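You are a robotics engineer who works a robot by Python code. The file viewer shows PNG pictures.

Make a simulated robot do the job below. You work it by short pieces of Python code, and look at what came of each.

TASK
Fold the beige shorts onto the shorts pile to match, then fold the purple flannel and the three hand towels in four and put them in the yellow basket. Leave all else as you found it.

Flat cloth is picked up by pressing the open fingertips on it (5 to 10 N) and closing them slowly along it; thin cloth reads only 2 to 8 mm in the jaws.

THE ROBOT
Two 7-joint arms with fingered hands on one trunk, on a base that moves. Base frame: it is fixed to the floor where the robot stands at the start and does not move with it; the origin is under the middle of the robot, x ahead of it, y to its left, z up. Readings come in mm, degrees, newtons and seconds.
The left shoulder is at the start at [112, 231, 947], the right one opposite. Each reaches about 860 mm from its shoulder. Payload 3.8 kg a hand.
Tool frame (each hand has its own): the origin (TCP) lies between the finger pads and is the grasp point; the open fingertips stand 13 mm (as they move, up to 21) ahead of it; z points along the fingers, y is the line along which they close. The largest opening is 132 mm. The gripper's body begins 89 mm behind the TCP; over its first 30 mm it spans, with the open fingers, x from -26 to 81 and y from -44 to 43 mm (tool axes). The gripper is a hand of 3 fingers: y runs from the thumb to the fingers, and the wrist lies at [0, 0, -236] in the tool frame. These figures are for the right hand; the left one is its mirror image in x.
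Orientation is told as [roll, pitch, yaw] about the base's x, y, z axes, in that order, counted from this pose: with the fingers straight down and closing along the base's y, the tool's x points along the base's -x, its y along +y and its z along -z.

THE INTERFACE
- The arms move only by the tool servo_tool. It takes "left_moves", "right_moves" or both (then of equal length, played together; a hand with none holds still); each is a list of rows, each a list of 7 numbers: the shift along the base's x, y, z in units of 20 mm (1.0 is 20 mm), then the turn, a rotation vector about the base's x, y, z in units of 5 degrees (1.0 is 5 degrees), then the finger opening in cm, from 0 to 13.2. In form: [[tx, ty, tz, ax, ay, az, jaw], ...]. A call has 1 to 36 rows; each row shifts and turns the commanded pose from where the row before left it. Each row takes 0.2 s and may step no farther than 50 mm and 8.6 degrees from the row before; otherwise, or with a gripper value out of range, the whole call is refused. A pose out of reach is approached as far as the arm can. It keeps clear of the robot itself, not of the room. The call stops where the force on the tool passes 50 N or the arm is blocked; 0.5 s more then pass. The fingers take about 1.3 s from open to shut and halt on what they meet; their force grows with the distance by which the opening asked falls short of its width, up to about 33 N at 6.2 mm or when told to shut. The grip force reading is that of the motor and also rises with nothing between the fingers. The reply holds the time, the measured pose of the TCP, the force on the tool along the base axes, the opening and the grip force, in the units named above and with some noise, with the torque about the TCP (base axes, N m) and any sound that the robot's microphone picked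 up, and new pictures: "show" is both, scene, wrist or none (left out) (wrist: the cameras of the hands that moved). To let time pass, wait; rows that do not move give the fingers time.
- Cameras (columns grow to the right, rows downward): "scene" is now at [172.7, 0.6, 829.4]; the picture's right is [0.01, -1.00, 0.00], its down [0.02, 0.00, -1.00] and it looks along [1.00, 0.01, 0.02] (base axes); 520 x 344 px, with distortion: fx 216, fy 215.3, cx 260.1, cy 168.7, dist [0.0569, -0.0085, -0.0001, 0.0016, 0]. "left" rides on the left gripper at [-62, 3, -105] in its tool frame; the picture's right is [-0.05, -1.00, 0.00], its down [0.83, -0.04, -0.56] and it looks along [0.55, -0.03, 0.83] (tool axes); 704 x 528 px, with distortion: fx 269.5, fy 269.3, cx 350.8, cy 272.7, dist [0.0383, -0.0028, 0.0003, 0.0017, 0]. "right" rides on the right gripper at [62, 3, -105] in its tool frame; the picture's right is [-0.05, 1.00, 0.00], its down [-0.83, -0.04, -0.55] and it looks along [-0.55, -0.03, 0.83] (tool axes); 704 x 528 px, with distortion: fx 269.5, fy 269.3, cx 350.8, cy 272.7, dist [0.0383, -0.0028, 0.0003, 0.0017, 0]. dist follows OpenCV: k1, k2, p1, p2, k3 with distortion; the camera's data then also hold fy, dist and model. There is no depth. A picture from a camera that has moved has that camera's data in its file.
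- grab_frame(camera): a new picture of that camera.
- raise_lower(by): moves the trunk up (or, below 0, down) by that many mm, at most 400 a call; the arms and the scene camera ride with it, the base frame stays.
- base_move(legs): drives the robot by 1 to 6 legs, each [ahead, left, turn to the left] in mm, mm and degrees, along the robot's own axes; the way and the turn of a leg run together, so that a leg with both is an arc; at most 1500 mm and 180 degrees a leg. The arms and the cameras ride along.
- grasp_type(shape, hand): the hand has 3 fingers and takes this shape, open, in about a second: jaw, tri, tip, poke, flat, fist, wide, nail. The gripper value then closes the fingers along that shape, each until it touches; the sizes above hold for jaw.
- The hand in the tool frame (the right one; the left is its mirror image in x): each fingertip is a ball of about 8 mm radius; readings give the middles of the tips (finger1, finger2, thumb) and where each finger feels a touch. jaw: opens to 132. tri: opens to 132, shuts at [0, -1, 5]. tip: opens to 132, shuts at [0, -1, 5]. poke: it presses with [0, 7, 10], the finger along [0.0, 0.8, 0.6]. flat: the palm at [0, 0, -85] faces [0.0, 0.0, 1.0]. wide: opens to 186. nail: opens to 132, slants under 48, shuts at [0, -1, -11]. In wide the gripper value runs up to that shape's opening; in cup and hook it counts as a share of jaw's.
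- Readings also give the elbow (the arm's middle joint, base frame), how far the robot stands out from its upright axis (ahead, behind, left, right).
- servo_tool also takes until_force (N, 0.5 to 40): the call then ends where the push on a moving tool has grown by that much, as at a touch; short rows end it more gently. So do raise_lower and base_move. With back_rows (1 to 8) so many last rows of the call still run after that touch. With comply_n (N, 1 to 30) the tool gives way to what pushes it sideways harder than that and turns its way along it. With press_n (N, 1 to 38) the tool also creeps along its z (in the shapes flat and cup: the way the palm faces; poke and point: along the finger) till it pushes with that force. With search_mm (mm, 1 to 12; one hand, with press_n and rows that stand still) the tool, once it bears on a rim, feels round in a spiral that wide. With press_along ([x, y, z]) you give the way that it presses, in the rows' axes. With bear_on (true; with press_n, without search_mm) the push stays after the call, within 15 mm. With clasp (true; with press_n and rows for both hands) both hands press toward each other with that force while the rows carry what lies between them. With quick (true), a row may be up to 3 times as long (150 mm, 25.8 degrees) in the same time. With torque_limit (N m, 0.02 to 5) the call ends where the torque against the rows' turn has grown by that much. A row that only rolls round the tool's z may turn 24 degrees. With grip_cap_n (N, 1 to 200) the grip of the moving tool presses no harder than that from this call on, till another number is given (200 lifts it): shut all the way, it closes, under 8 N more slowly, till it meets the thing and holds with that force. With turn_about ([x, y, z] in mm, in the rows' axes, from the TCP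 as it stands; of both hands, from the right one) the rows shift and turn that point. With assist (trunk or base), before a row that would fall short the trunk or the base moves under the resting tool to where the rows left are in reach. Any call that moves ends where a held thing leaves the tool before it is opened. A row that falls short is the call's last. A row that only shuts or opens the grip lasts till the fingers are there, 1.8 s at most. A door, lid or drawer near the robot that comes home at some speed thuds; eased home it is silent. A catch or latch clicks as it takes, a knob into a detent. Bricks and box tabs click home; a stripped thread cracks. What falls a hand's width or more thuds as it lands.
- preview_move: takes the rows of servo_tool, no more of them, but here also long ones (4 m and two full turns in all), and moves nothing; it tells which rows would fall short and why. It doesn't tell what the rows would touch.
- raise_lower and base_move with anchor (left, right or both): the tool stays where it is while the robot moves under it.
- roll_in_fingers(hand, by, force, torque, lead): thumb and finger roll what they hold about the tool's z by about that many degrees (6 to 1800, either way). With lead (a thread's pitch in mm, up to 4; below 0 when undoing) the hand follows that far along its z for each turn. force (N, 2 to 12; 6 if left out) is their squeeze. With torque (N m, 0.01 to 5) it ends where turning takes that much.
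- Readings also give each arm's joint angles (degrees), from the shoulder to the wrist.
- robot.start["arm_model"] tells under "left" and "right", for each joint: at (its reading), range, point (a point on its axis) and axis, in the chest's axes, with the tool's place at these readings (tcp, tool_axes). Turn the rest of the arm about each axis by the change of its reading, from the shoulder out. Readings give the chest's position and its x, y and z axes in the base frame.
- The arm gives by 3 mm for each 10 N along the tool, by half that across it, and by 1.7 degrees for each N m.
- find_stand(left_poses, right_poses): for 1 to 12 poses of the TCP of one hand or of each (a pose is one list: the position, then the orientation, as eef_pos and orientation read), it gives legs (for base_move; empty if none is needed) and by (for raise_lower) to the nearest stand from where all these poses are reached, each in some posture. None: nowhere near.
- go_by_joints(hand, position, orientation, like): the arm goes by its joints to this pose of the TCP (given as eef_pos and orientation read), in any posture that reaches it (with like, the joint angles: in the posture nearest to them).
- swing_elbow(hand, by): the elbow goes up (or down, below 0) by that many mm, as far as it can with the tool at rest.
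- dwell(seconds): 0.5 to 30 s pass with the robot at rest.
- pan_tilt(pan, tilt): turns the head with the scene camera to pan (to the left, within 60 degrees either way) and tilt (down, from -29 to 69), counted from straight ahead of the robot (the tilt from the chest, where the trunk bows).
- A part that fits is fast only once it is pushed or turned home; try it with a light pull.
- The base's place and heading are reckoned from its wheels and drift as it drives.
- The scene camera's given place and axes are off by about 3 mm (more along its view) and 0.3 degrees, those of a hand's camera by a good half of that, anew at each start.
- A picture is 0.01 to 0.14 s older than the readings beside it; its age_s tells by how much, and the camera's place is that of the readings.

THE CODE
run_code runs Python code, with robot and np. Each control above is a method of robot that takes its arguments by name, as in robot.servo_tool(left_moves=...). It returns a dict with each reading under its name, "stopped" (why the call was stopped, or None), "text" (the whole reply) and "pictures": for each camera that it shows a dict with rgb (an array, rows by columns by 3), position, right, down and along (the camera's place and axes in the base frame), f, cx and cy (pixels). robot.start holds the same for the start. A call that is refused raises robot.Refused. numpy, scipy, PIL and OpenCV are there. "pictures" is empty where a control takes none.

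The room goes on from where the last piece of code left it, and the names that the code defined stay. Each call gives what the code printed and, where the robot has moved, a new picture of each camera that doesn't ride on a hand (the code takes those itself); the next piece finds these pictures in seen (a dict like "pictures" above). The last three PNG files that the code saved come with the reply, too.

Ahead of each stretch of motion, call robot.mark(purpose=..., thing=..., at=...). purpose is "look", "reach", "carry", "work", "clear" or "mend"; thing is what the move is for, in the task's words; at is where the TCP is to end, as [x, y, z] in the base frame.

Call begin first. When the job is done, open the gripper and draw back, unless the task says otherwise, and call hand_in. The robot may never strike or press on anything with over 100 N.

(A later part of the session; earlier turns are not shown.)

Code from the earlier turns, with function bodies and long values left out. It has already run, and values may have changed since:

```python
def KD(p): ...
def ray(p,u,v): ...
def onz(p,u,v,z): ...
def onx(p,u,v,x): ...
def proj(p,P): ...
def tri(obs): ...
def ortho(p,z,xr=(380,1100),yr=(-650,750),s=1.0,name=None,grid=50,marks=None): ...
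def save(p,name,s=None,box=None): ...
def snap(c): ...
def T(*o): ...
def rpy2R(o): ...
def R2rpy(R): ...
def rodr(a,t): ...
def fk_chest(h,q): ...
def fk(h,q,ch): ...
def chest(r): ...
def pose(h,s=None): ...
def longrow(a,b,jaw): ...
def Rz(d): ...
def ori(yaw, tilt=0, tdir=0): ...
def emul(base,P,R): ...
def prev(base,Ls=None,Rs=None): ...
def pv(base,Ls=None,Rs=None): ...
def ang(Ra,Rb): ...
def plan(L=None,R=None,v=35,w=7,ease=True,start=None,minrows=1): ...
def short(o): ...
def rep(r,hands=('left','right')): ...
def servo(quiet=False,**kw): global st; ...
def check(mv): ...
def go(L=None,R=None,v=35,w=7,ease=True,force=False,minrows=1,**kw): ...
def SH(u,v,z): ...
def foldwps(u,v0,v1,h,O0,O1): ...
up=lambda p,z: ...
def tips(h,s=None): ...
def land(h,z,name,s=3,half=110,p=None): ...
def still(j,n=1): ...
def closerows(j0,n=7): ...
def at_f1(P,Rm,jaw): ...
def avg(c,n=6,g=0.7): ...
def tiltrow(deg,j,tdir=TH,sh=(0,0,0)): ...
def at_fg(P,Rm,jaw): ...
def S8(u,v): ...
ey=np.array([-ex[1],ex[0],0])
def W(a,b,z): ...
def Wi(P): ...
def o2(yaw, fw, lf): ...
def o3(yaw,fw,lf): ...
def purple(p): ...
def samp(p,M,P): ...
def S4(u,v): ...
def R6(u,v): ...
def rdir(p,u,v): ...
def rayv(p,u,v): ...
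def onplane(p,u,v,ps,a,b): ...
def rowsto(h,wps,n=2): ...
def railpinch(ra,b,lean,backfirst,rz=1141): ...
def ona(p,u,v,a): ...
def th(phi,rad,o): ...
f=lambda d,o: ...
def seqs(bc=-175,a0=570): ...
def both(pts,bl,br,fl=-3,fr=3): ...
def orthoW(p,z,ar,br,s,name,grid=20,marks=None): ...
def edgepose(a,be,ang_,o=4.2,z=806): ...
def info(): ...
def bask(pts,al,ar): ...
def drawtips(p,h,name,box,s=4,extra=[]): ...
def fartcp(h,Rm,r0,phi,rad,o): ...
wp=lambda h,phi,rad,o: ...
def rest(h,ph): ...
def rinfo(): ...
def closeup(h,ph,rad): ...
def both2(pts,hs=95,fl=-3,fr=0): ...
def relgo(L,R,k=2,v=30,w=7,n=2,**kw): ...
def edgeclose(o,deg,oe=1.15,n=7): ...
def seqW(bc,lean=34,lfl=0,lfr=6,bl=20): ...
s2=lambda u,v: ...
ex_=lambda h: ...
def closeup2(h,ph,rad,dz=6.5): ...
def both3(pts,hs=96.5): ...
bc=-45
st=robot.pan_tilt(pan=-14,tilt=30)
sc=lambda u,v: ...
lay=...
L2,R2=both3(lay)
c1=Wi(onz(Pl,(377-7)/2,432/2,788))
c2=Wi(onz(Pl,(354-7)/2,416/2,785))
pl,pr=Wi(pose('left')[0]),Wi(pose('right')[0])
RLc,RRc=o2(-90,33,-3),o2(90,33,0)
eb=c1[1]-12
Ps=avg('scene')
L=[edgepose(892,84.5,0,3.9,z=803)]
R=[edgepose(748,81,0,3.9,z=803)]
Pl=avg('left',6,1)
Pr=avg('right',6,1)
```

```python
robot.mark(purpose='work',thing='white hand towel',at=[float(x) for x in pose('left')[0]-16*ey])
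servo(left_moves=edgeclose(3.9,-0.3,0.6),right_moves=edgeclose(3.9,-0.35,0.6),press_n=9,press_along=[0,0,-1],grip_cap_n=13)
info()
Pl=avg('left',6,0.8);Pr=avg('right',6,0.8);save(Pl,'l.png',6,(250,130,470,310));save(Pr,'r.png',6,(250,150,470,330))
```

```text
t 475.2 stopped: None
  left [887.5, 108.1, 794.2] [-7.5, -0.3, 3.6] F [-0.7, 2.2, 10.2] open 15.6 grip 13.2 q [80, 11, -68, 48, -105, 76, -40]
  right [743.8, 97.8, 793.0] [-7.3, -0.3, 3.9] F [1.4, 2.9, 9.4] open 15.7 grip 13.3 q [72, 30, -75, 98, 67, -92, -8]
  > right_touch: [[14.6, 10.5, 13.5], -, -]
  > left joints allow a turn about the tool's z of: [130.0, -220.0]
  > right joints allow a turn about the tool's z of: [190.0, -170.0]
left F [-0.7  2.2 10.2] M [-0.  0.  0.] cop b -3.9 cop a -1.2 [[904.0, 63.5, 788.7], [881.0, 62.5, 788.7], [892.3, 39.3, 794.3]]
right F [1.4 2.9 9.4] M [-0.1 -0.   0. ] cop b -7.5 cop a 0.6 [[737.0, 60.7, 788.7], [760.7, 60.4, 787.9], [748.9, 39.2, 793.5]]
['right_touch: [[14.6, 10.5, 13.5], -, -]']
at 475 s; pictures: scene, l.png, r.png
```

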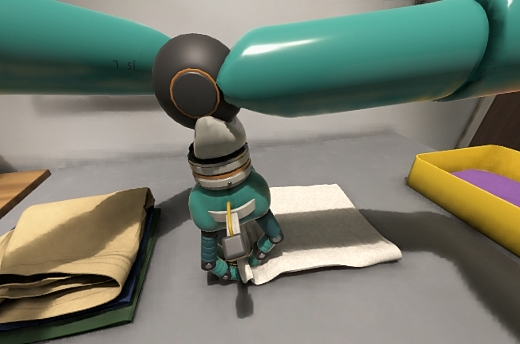

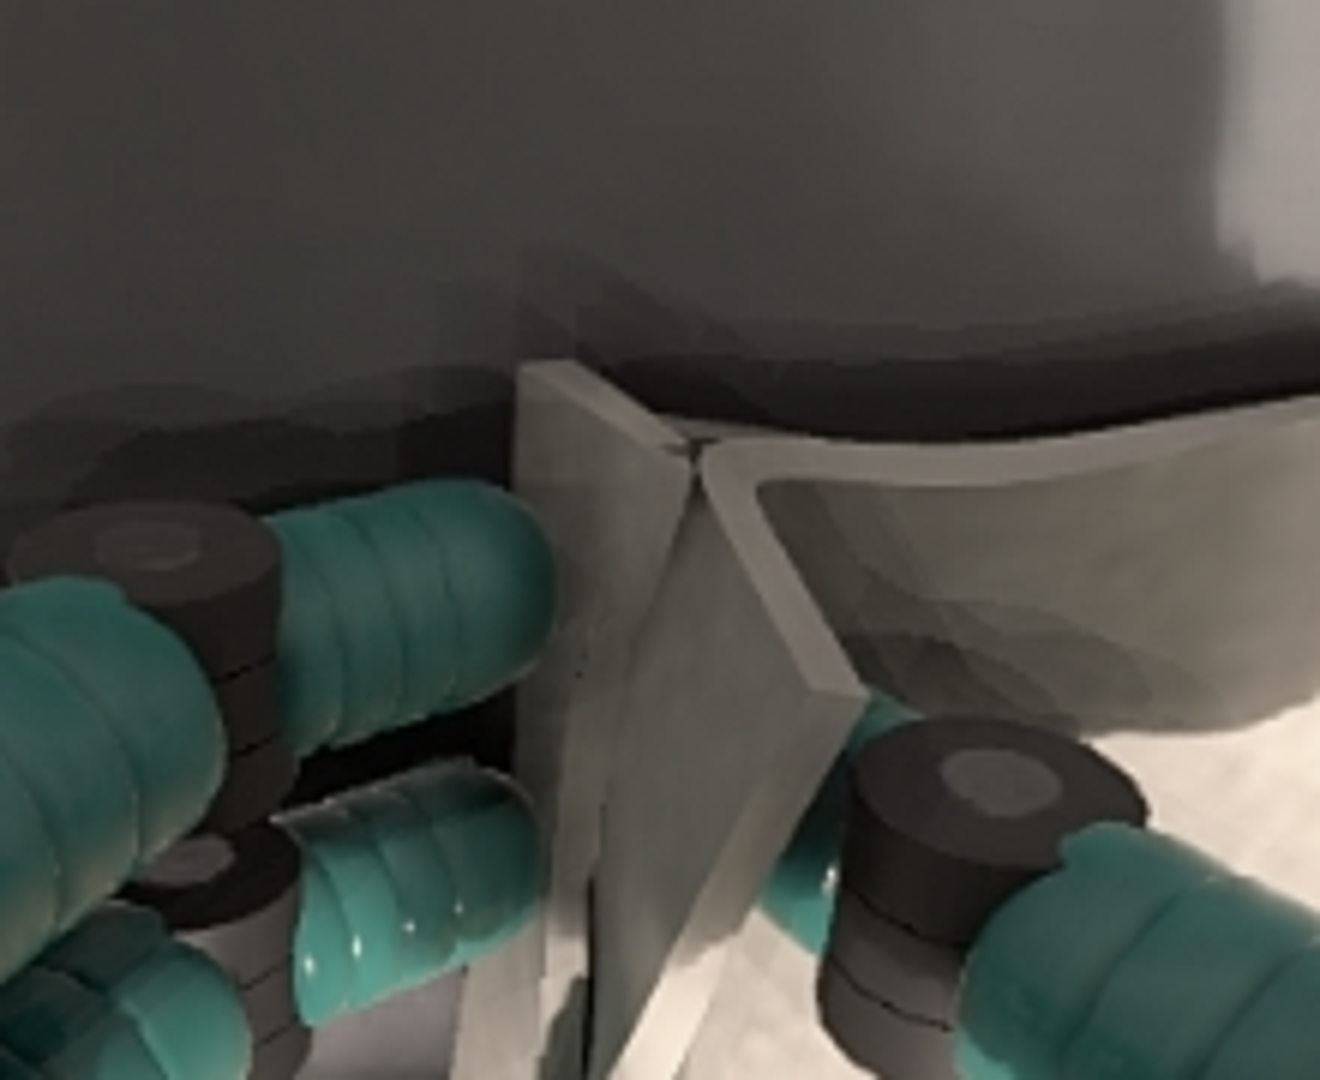

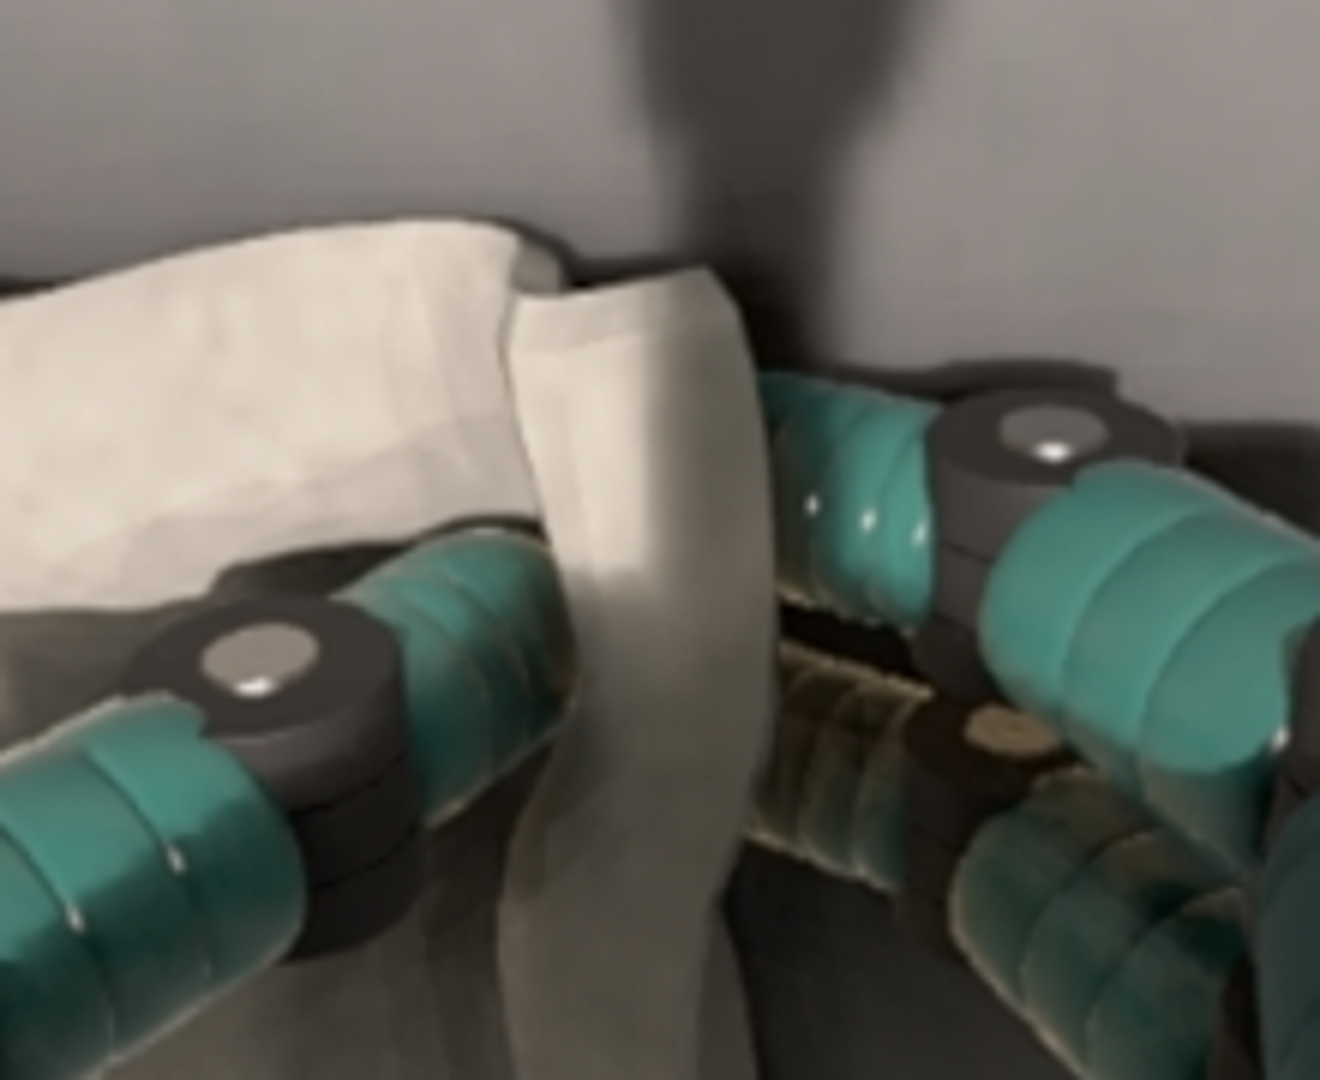

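```python
pl,pr=Wi(pose('left')[0]),Wi(pose('right')[0]);print(pl,pr)
L=[(W(892,49,824),o2(0,0,-7),0),(W(885,50,900),o2(0,5,-10),0),(W(871,80,1000),o2(0,12,-15),0),(W(859,150,1088),o2(0,16,-18),0)]
R=[(W(749,48,824),o2(0,0,-7),0),(W(743,50,900),o2(0,10,-5),0),(W(730,80,1000),o2(0,22,-2),0),(W(718,150,1088),o2(0,32,0),0)]
robot.mark(purpose='carry',thing='white hand towel',at=[float(x) for x in L[-1][0]])
go(L,R,v=24)
Ps=avg('scene');Pl=avg('left',6,0.8);Pr=avg('right',6,0.8)
save(Ps,'s.png',2.6);save(Pl,'l.png',6,(250,130,470,310));save(Pr,'r.png',2)
```

```text
[892.6  50.6 794.2] [748.6  49.6 793. ]
t 479.6 stopped: None
  left [847.6, 205.5, 1081.3] [-18.3, -15.4, 6.2] F [-0.8, -0.1, 0.6] open 11.3 grip 13.2 q [88, 49, -50, 101, -95, 87, -21]
  right [707.7, 194.0, 1084.5] [0.0, -31.7, 3.6] F [1.7, 0.1, -0.8] open 8.2 grip 13.5 q [117, 30, -73, 120, 80, -97, 25]
  > left joints allow a turn about the tool's z of: [150.0, -200.0]
  > right joints allow a turn about the tool's z of: [150.0, -190.0]
at 482 s; pictures: scene, s.png, l.png, r.png
```

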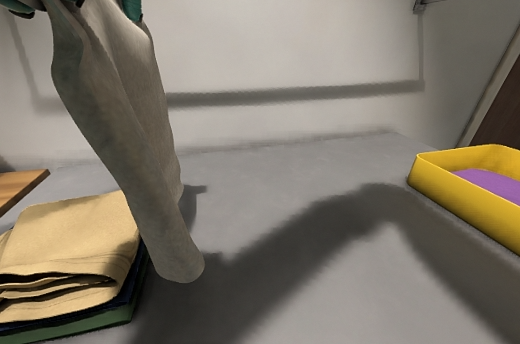

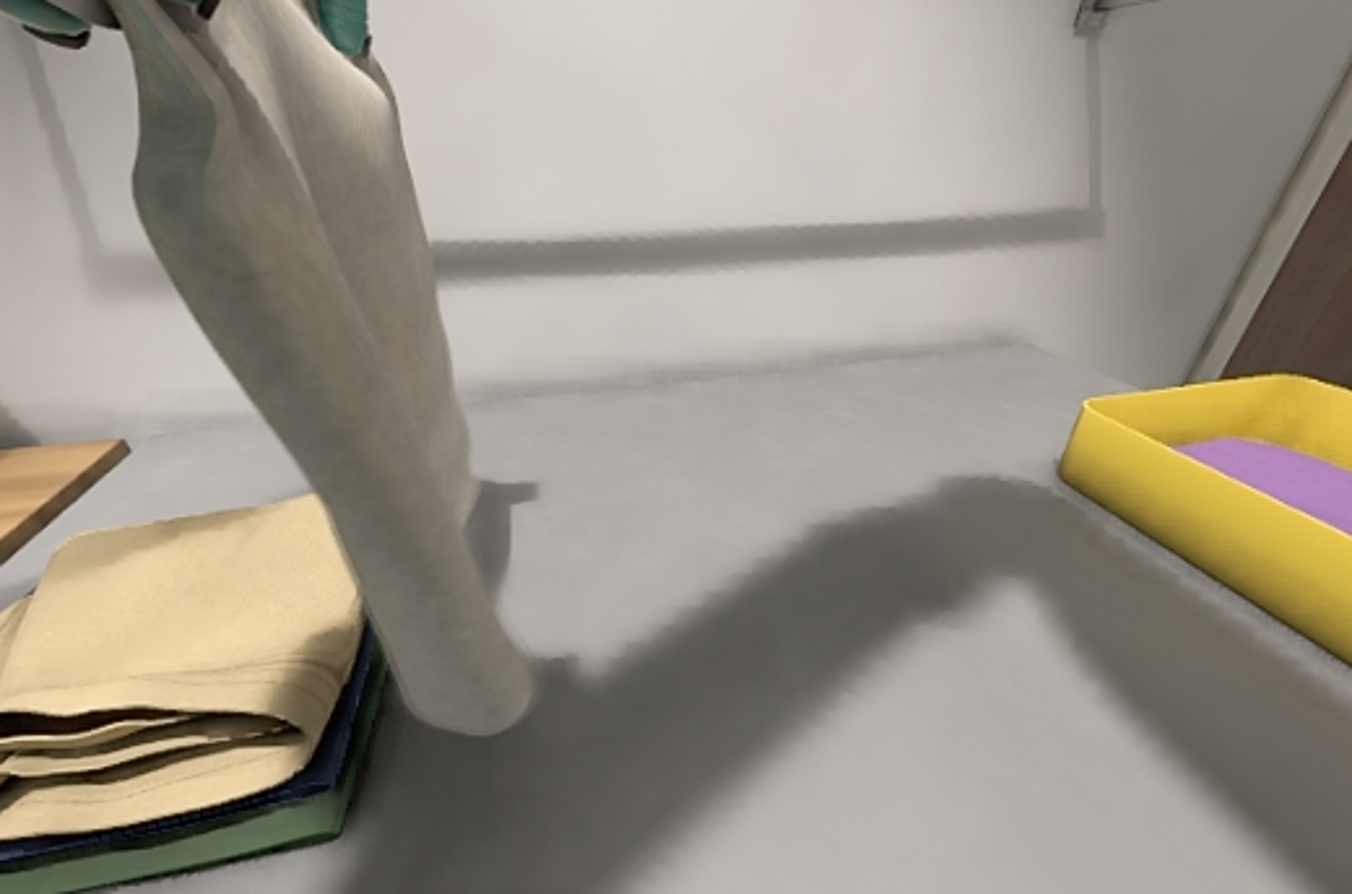

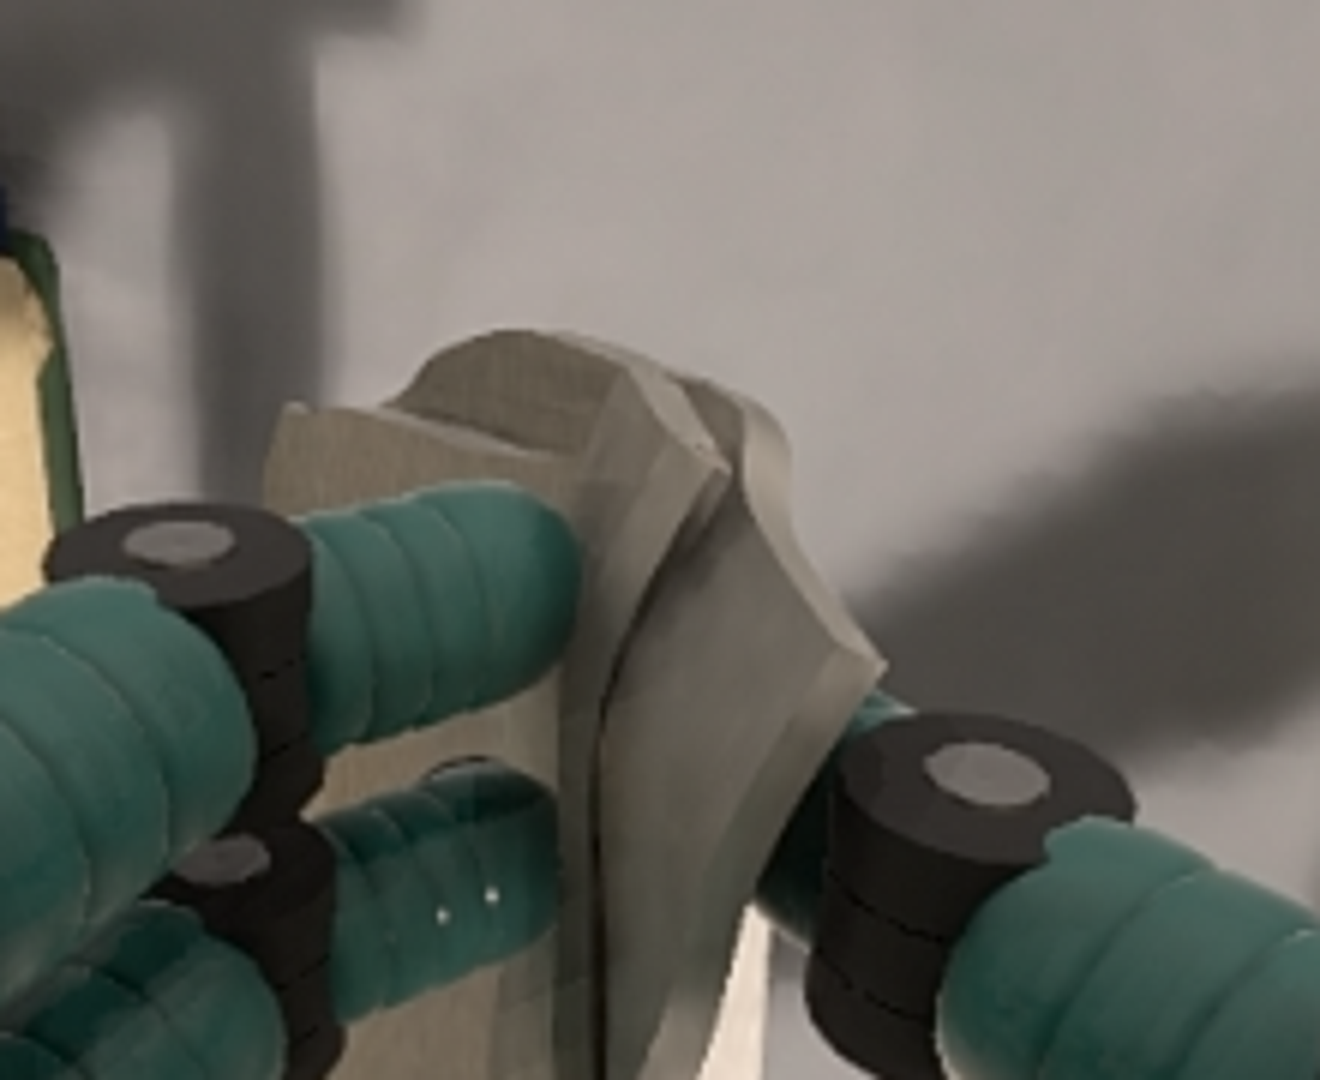

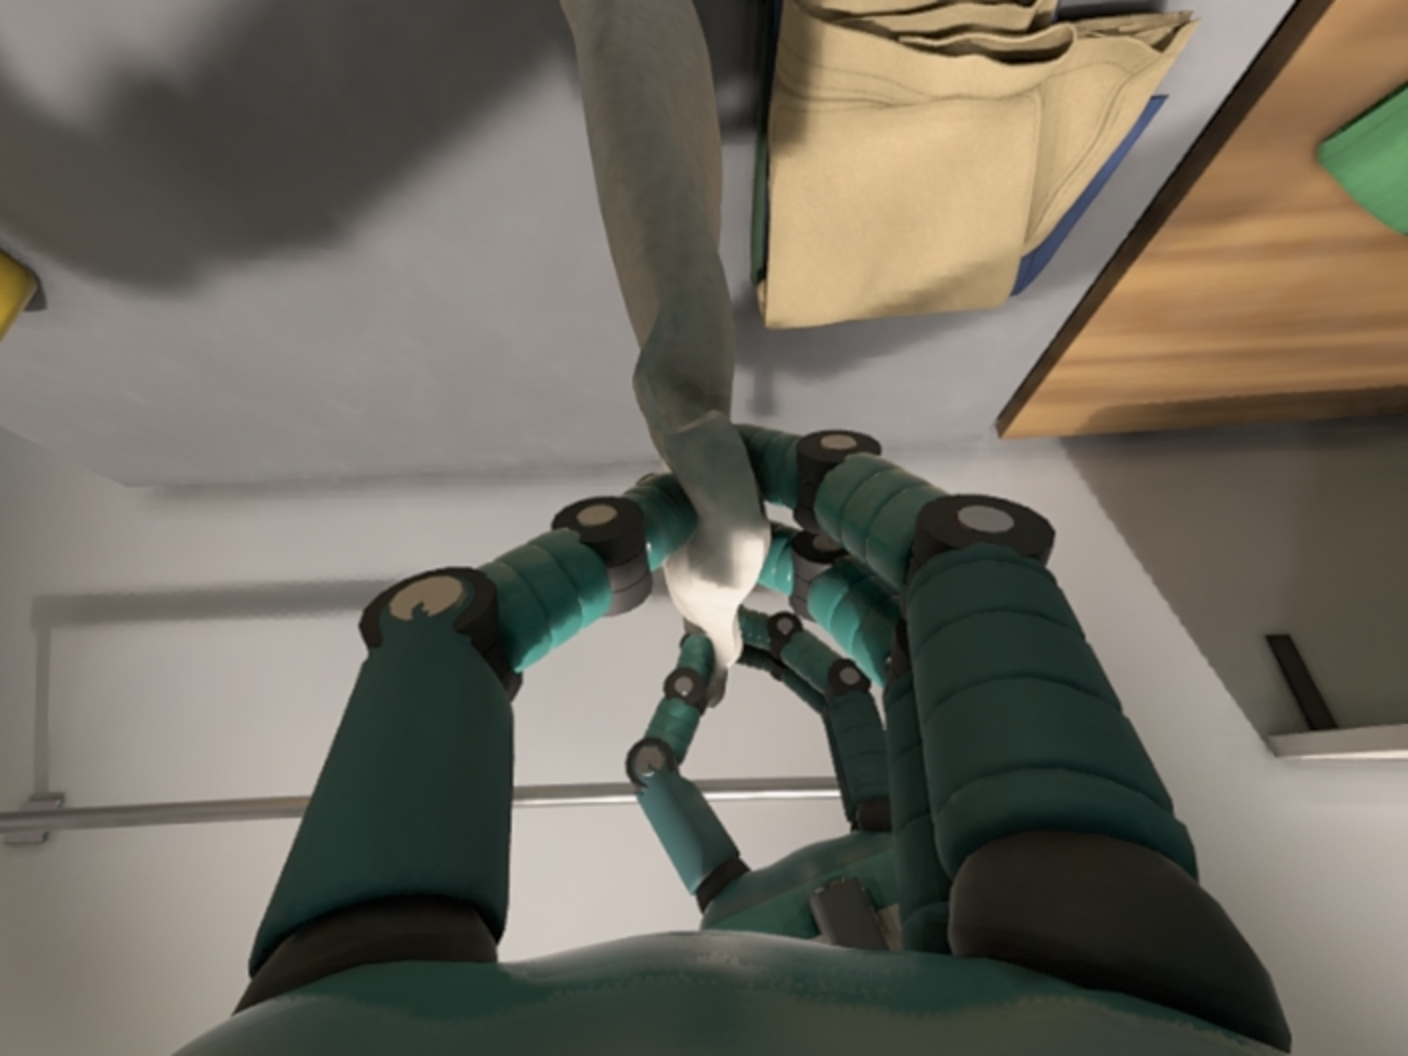

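```python
x,y,hd=st['robot x, y, heading']
d=W(-147,-442,0)[:2];c,s=np.cos(np.radians(hd)),np.sin(np.radians(hd));leg=[float(d[0]*c+d[1]*s),float(-d[0]*s+d[1]*c),0];print(leg)
robot.mark(purpose='carry',thing='white hand towel',at=[float(v) for v in pose('left')[0]+[d[0],d[1],0]])
st=robot.base_move(legs=[leg]);rep(st)
st=robot.pan_tilt(pan=-8,tilt=42)
print([l for l in st['text'].split('\n') if l.startswith('robot x')])
for h in ('left','right'): print(Wi(pose(h)[0]))
Ps=avg('scene');Pl=avg('left');Pr=avg('right')
save(Ps,'s.png',2.6);orthoW(Pl,854,(480,920),(-600,-260),2.6,'l.png');orthoW(Ps,854,(480,920),(-600,-260),2.6,'r.png')
```

```text
[-150.08213476539203, -440.9629835079842, 0]
t 486.3 stopped: None
  left [736.2, -239.2, 1082.0] [-18.2, -15.5, 6.3] F [-1.3, -0.1, -0.4] open 11.3 grip 13.1 q [88, 49, -50, 101, -95, 88, -21]
  right [595.5, -250.3, 1084.1] [-0.2, -31.7, 4.0] F [1.5, 0.4, -0.6] open 8.2 grip 13.2 q [117, 30, -73, 120, 80, -97, 25]
['robot x, y, heading: [239.5, -334.2, 4.7]']
[ 718.  -286.7 1083. ]
[ 578.6 -289.6 1083.7]
at 488 s; pictures: scene, s.png, l.png, r.png
```

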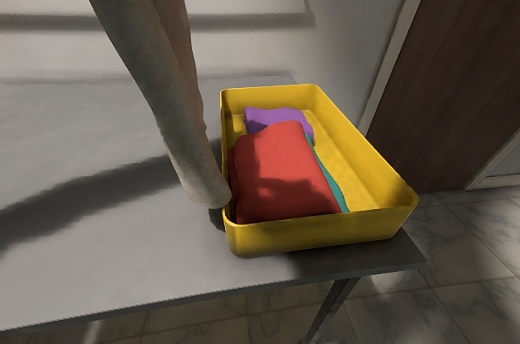

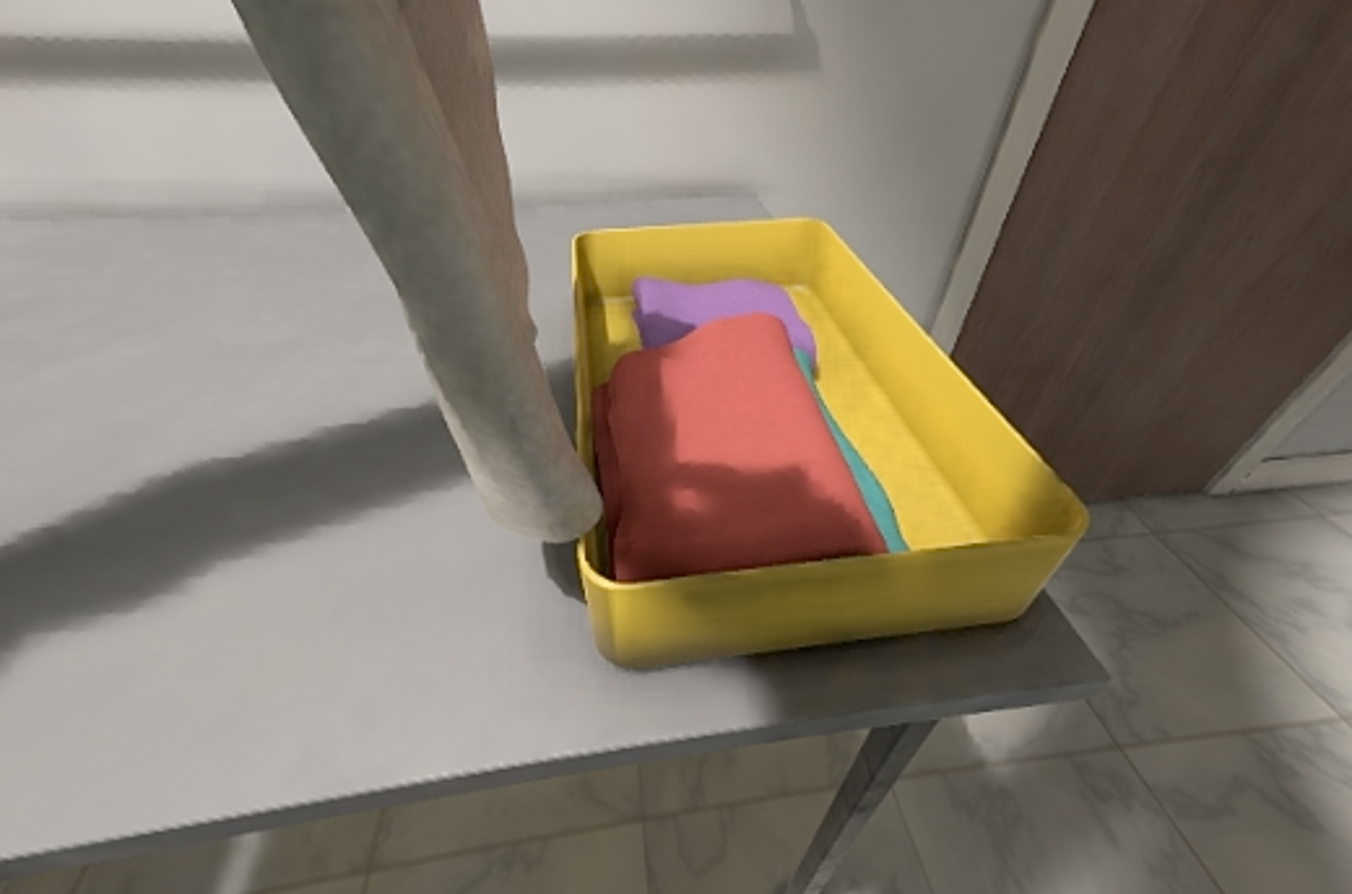

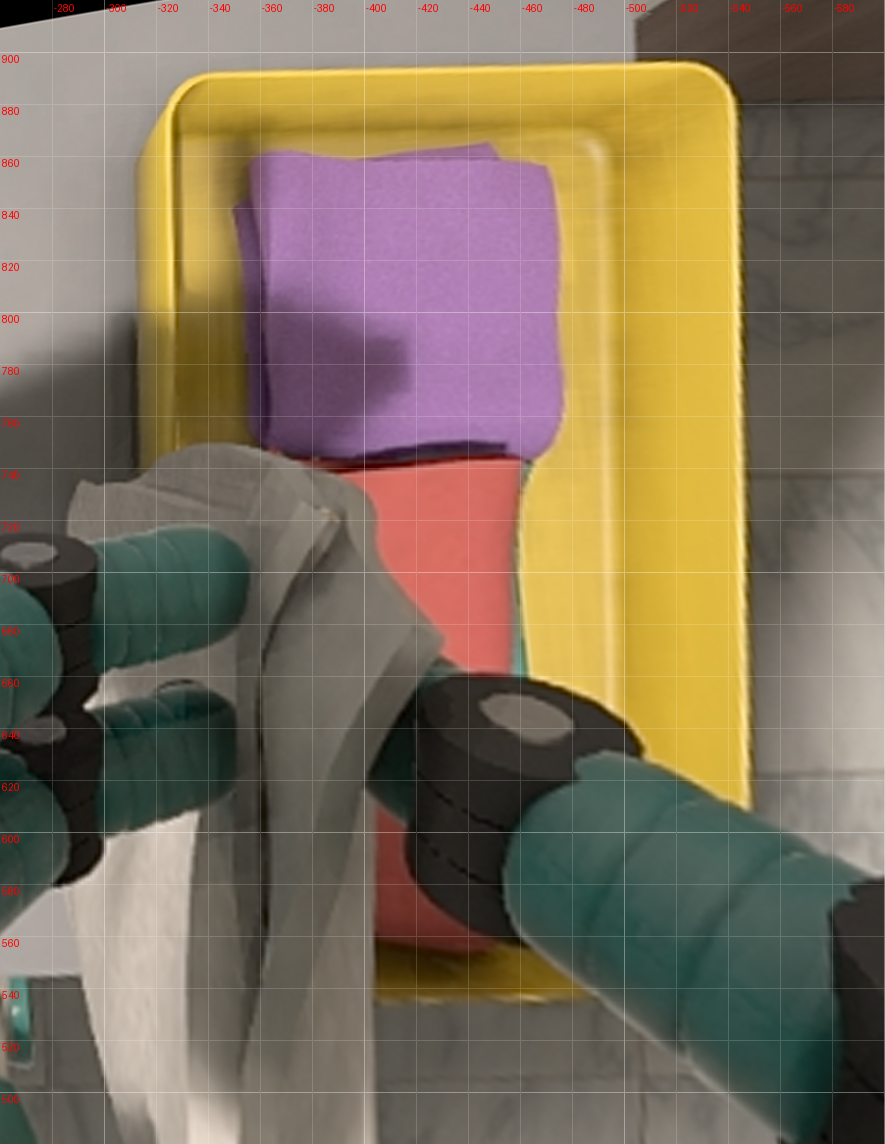

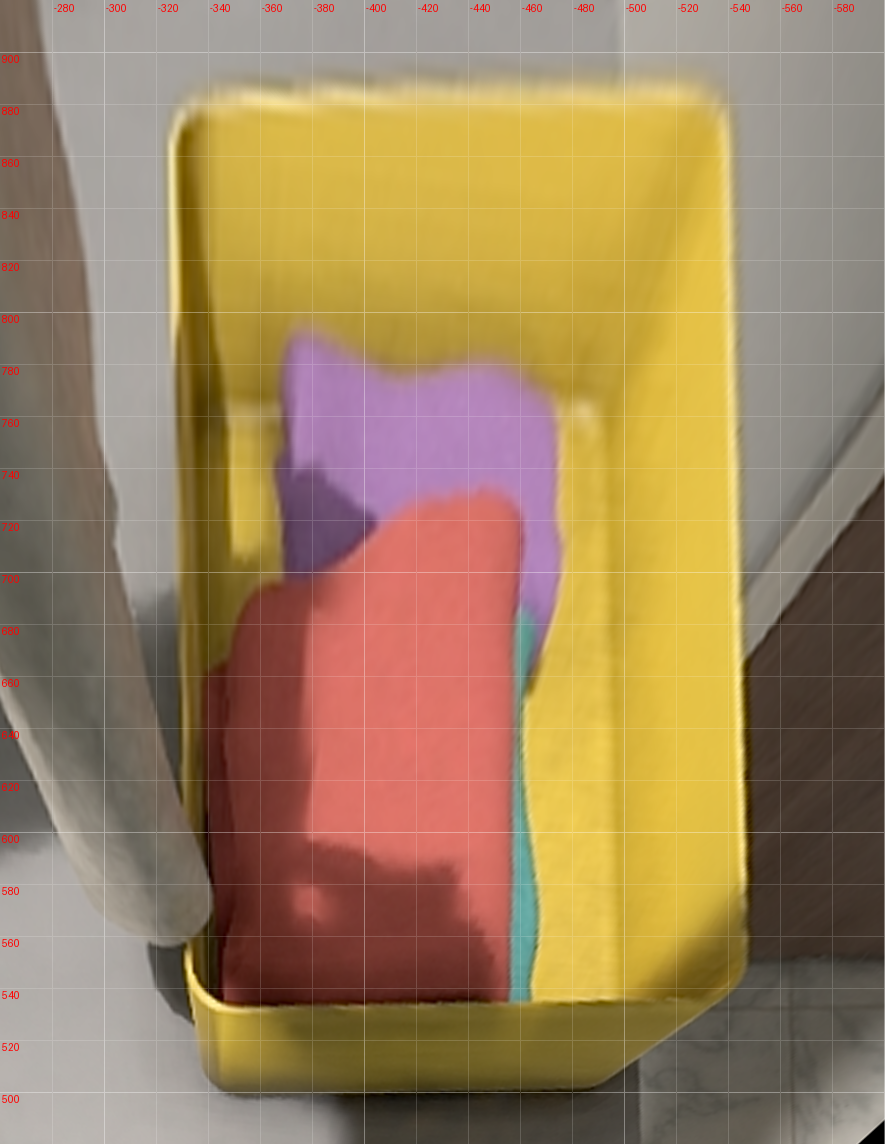

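```python
L,R=bask([(-300,1052,14,-14,28,0),(-355,1040,12,-12,24,-2),(-415,1012,8,-8,16,-4),(-468,974,4,-8,9,-5),(-496,942,1,-8,5,-7),(-505,926,0,-8,4,-8)],718,578.5)
robot.mark(purpose='work',thing='white hand towel',at=[float(x) for x in L[-1][0]])
go(L,R,v=20)
Ps=avg('scene');Pl=avg('left',6,0.85);Pr=avg('right',6,0.85)
save(Ps,'s.png',6,(190,70,430,250));save(Pl,'l.png',2);save(Pr,'r.png',2)
```

```text
t 492.3 stopped: None
  left [749.1, -457.5, 926.9] [-7.9, -0.3, 3.7] F [0.1, 0.8, 0.1] open 10.7 grip 12.6 q [97, 1, -65, 44, -98, 84, -30]
  right [609.5, -467.0, 925.7] [-7.9, -3.9, 3.9] F [0.0, -0.2, 0.1] open 5.2 grip 12.8 q [90, 60, -81, 127, 84, -87, -2]
  > left joints allow a turn about the tool's z of: [140.0, -200.0]
  > right joints allow a turn about the tool's z of: [170.0, -170.0]
at 492 s; pictures: scene, s.png, l.png, r.png
```

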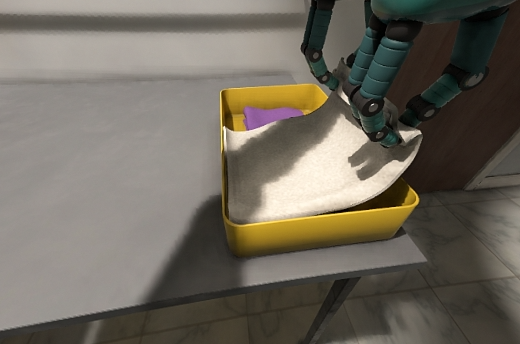

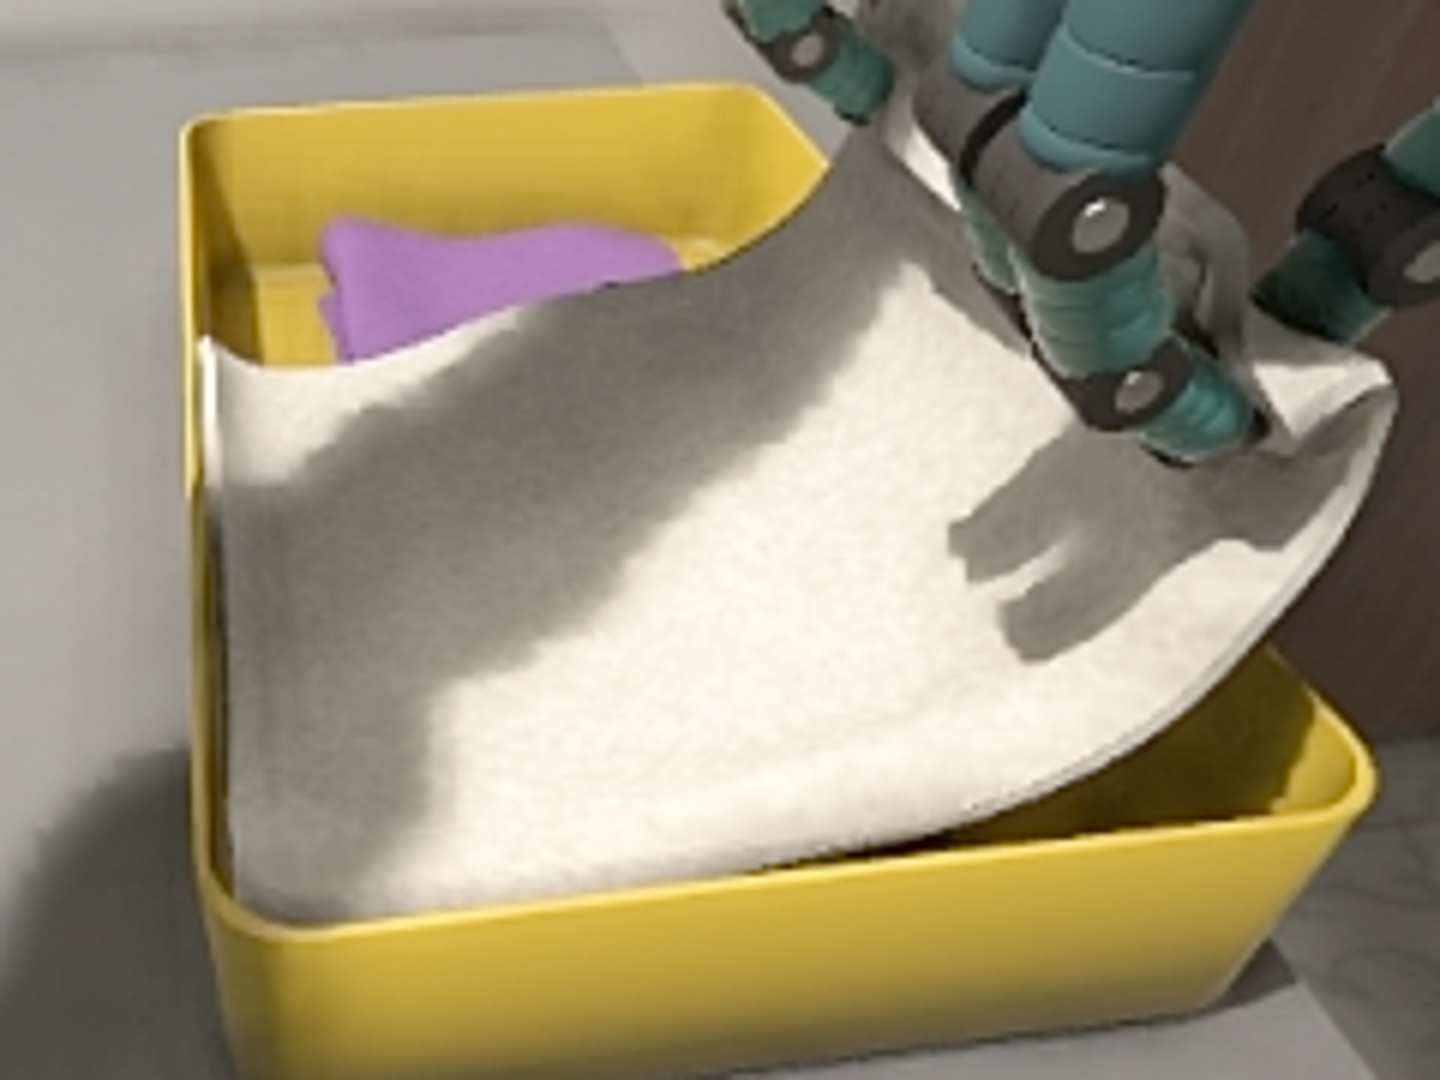

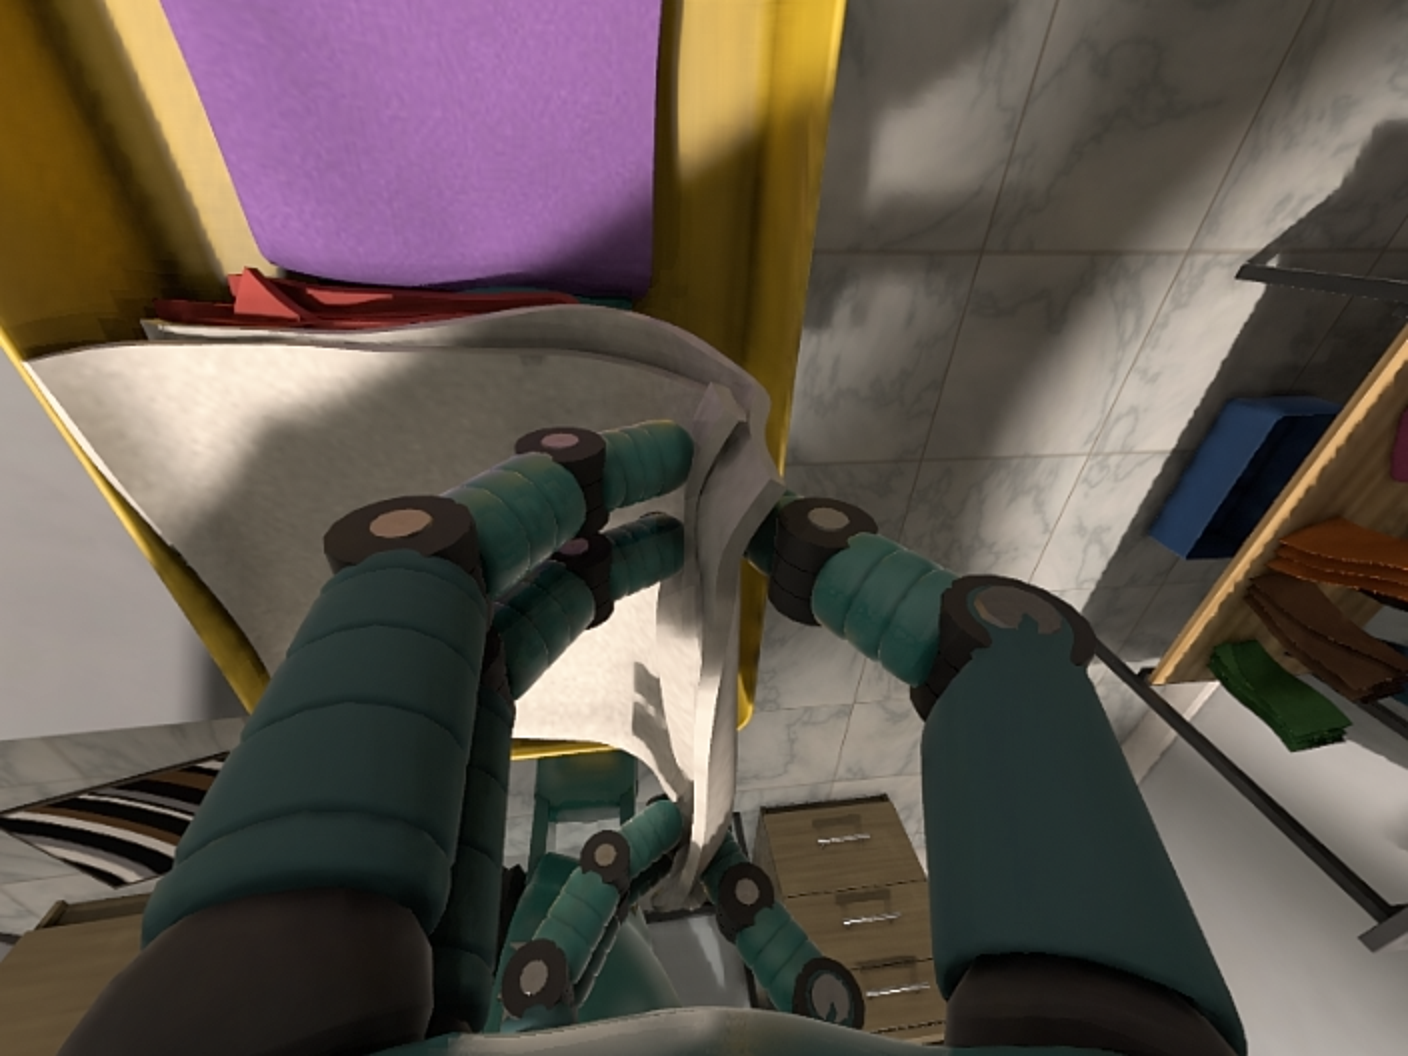

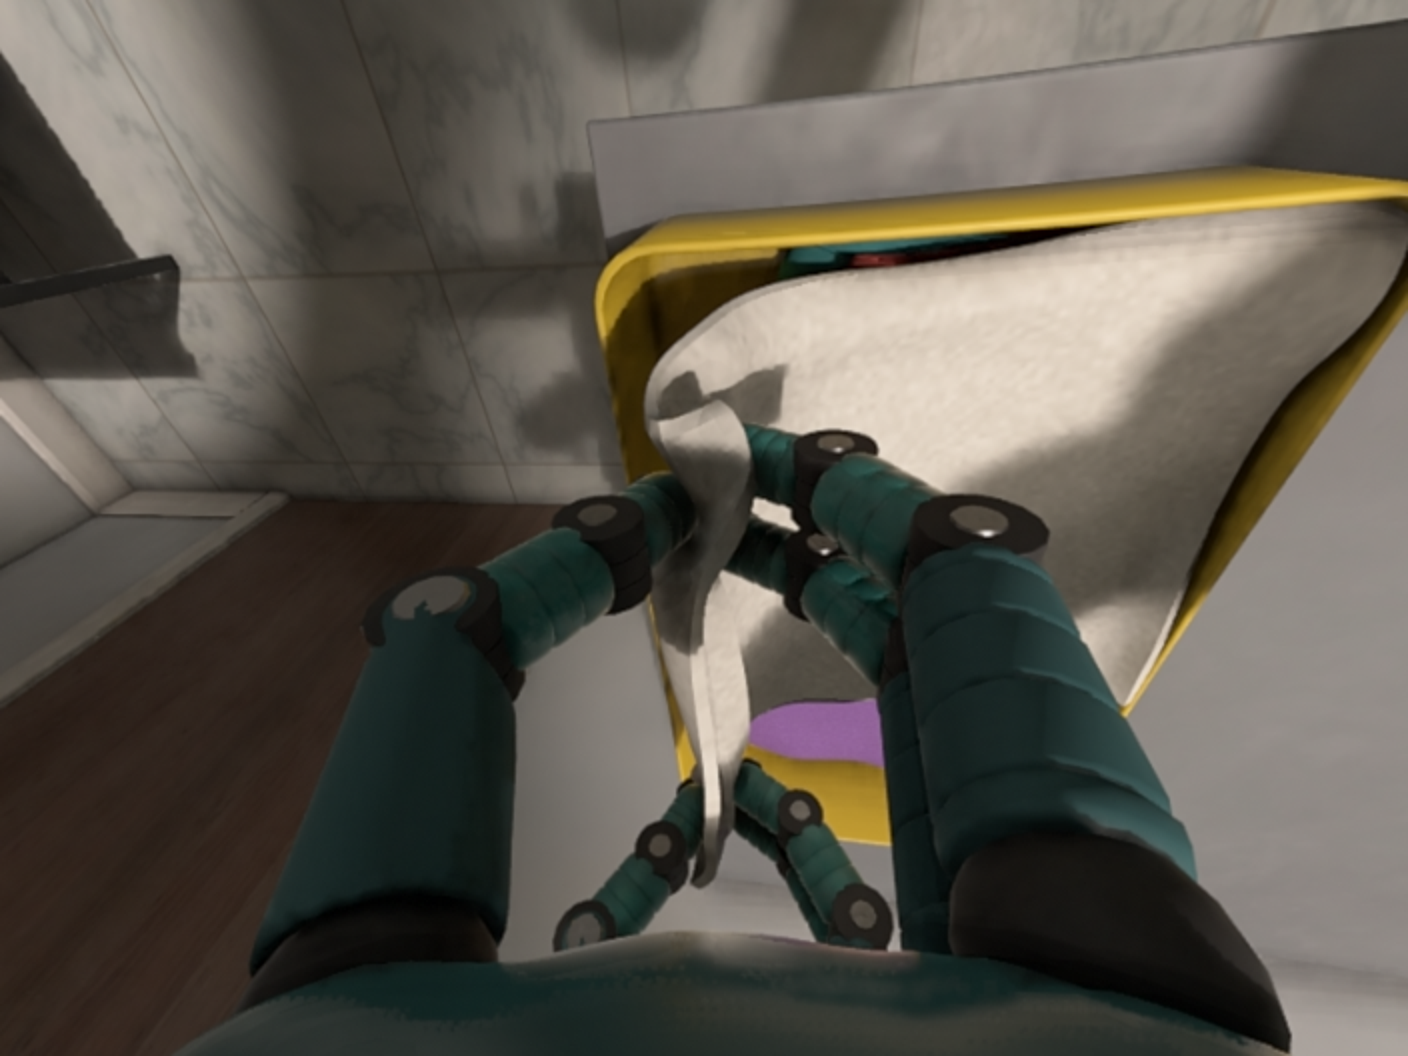

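```python
for ll in (-10,-14,-18):
    L,R=bask([(-522,934,1,(ll-8)/2,4,-9),(-539,944,2,ll,5,-10)],722,582.5)
    c=check(plan(L,R,v=12));print(ll,c[:200])
    if 'every row' in c: break
robot.mark(purpose='work',thing='white hand towel',at=[float(x) for x in L[-1][0]])
go(L,R,v=10)
Ps=avg('scene');Pl=avg('left',6,0.85);Pr=avg('right',6,0.85)
save(Ps,'s.png',6,(190,70,430,250));save(Pl,'l.png',2);save(Pr,'r.png',2)
```

```text
-10 every row is in reach
t 493.8 stopped: None
  left [755.4, -491.3, 943.9] [-9.9, -1.6, 3.6] F [-1.1, 0.0, -0.3] open 10.7 grip 13.0 q [102, -6, -63, 32, -97, 82, -34]
  right [616.2, -501.2, 946.6] [-9.7, -5.0, 4.2] F [-0.2, 0.4, -0.2] open 5.2 grip 12.7 q [91, 66, -80, 129, 85, -89, -6]
  > left joints allow a turn about the tool's z of: [130.0, -200.0]
  > right joints allow a turn about the tool's z of: [180.0, -160.0]
at 494 s; pictures: scene, s.png, l.png, r.png
```

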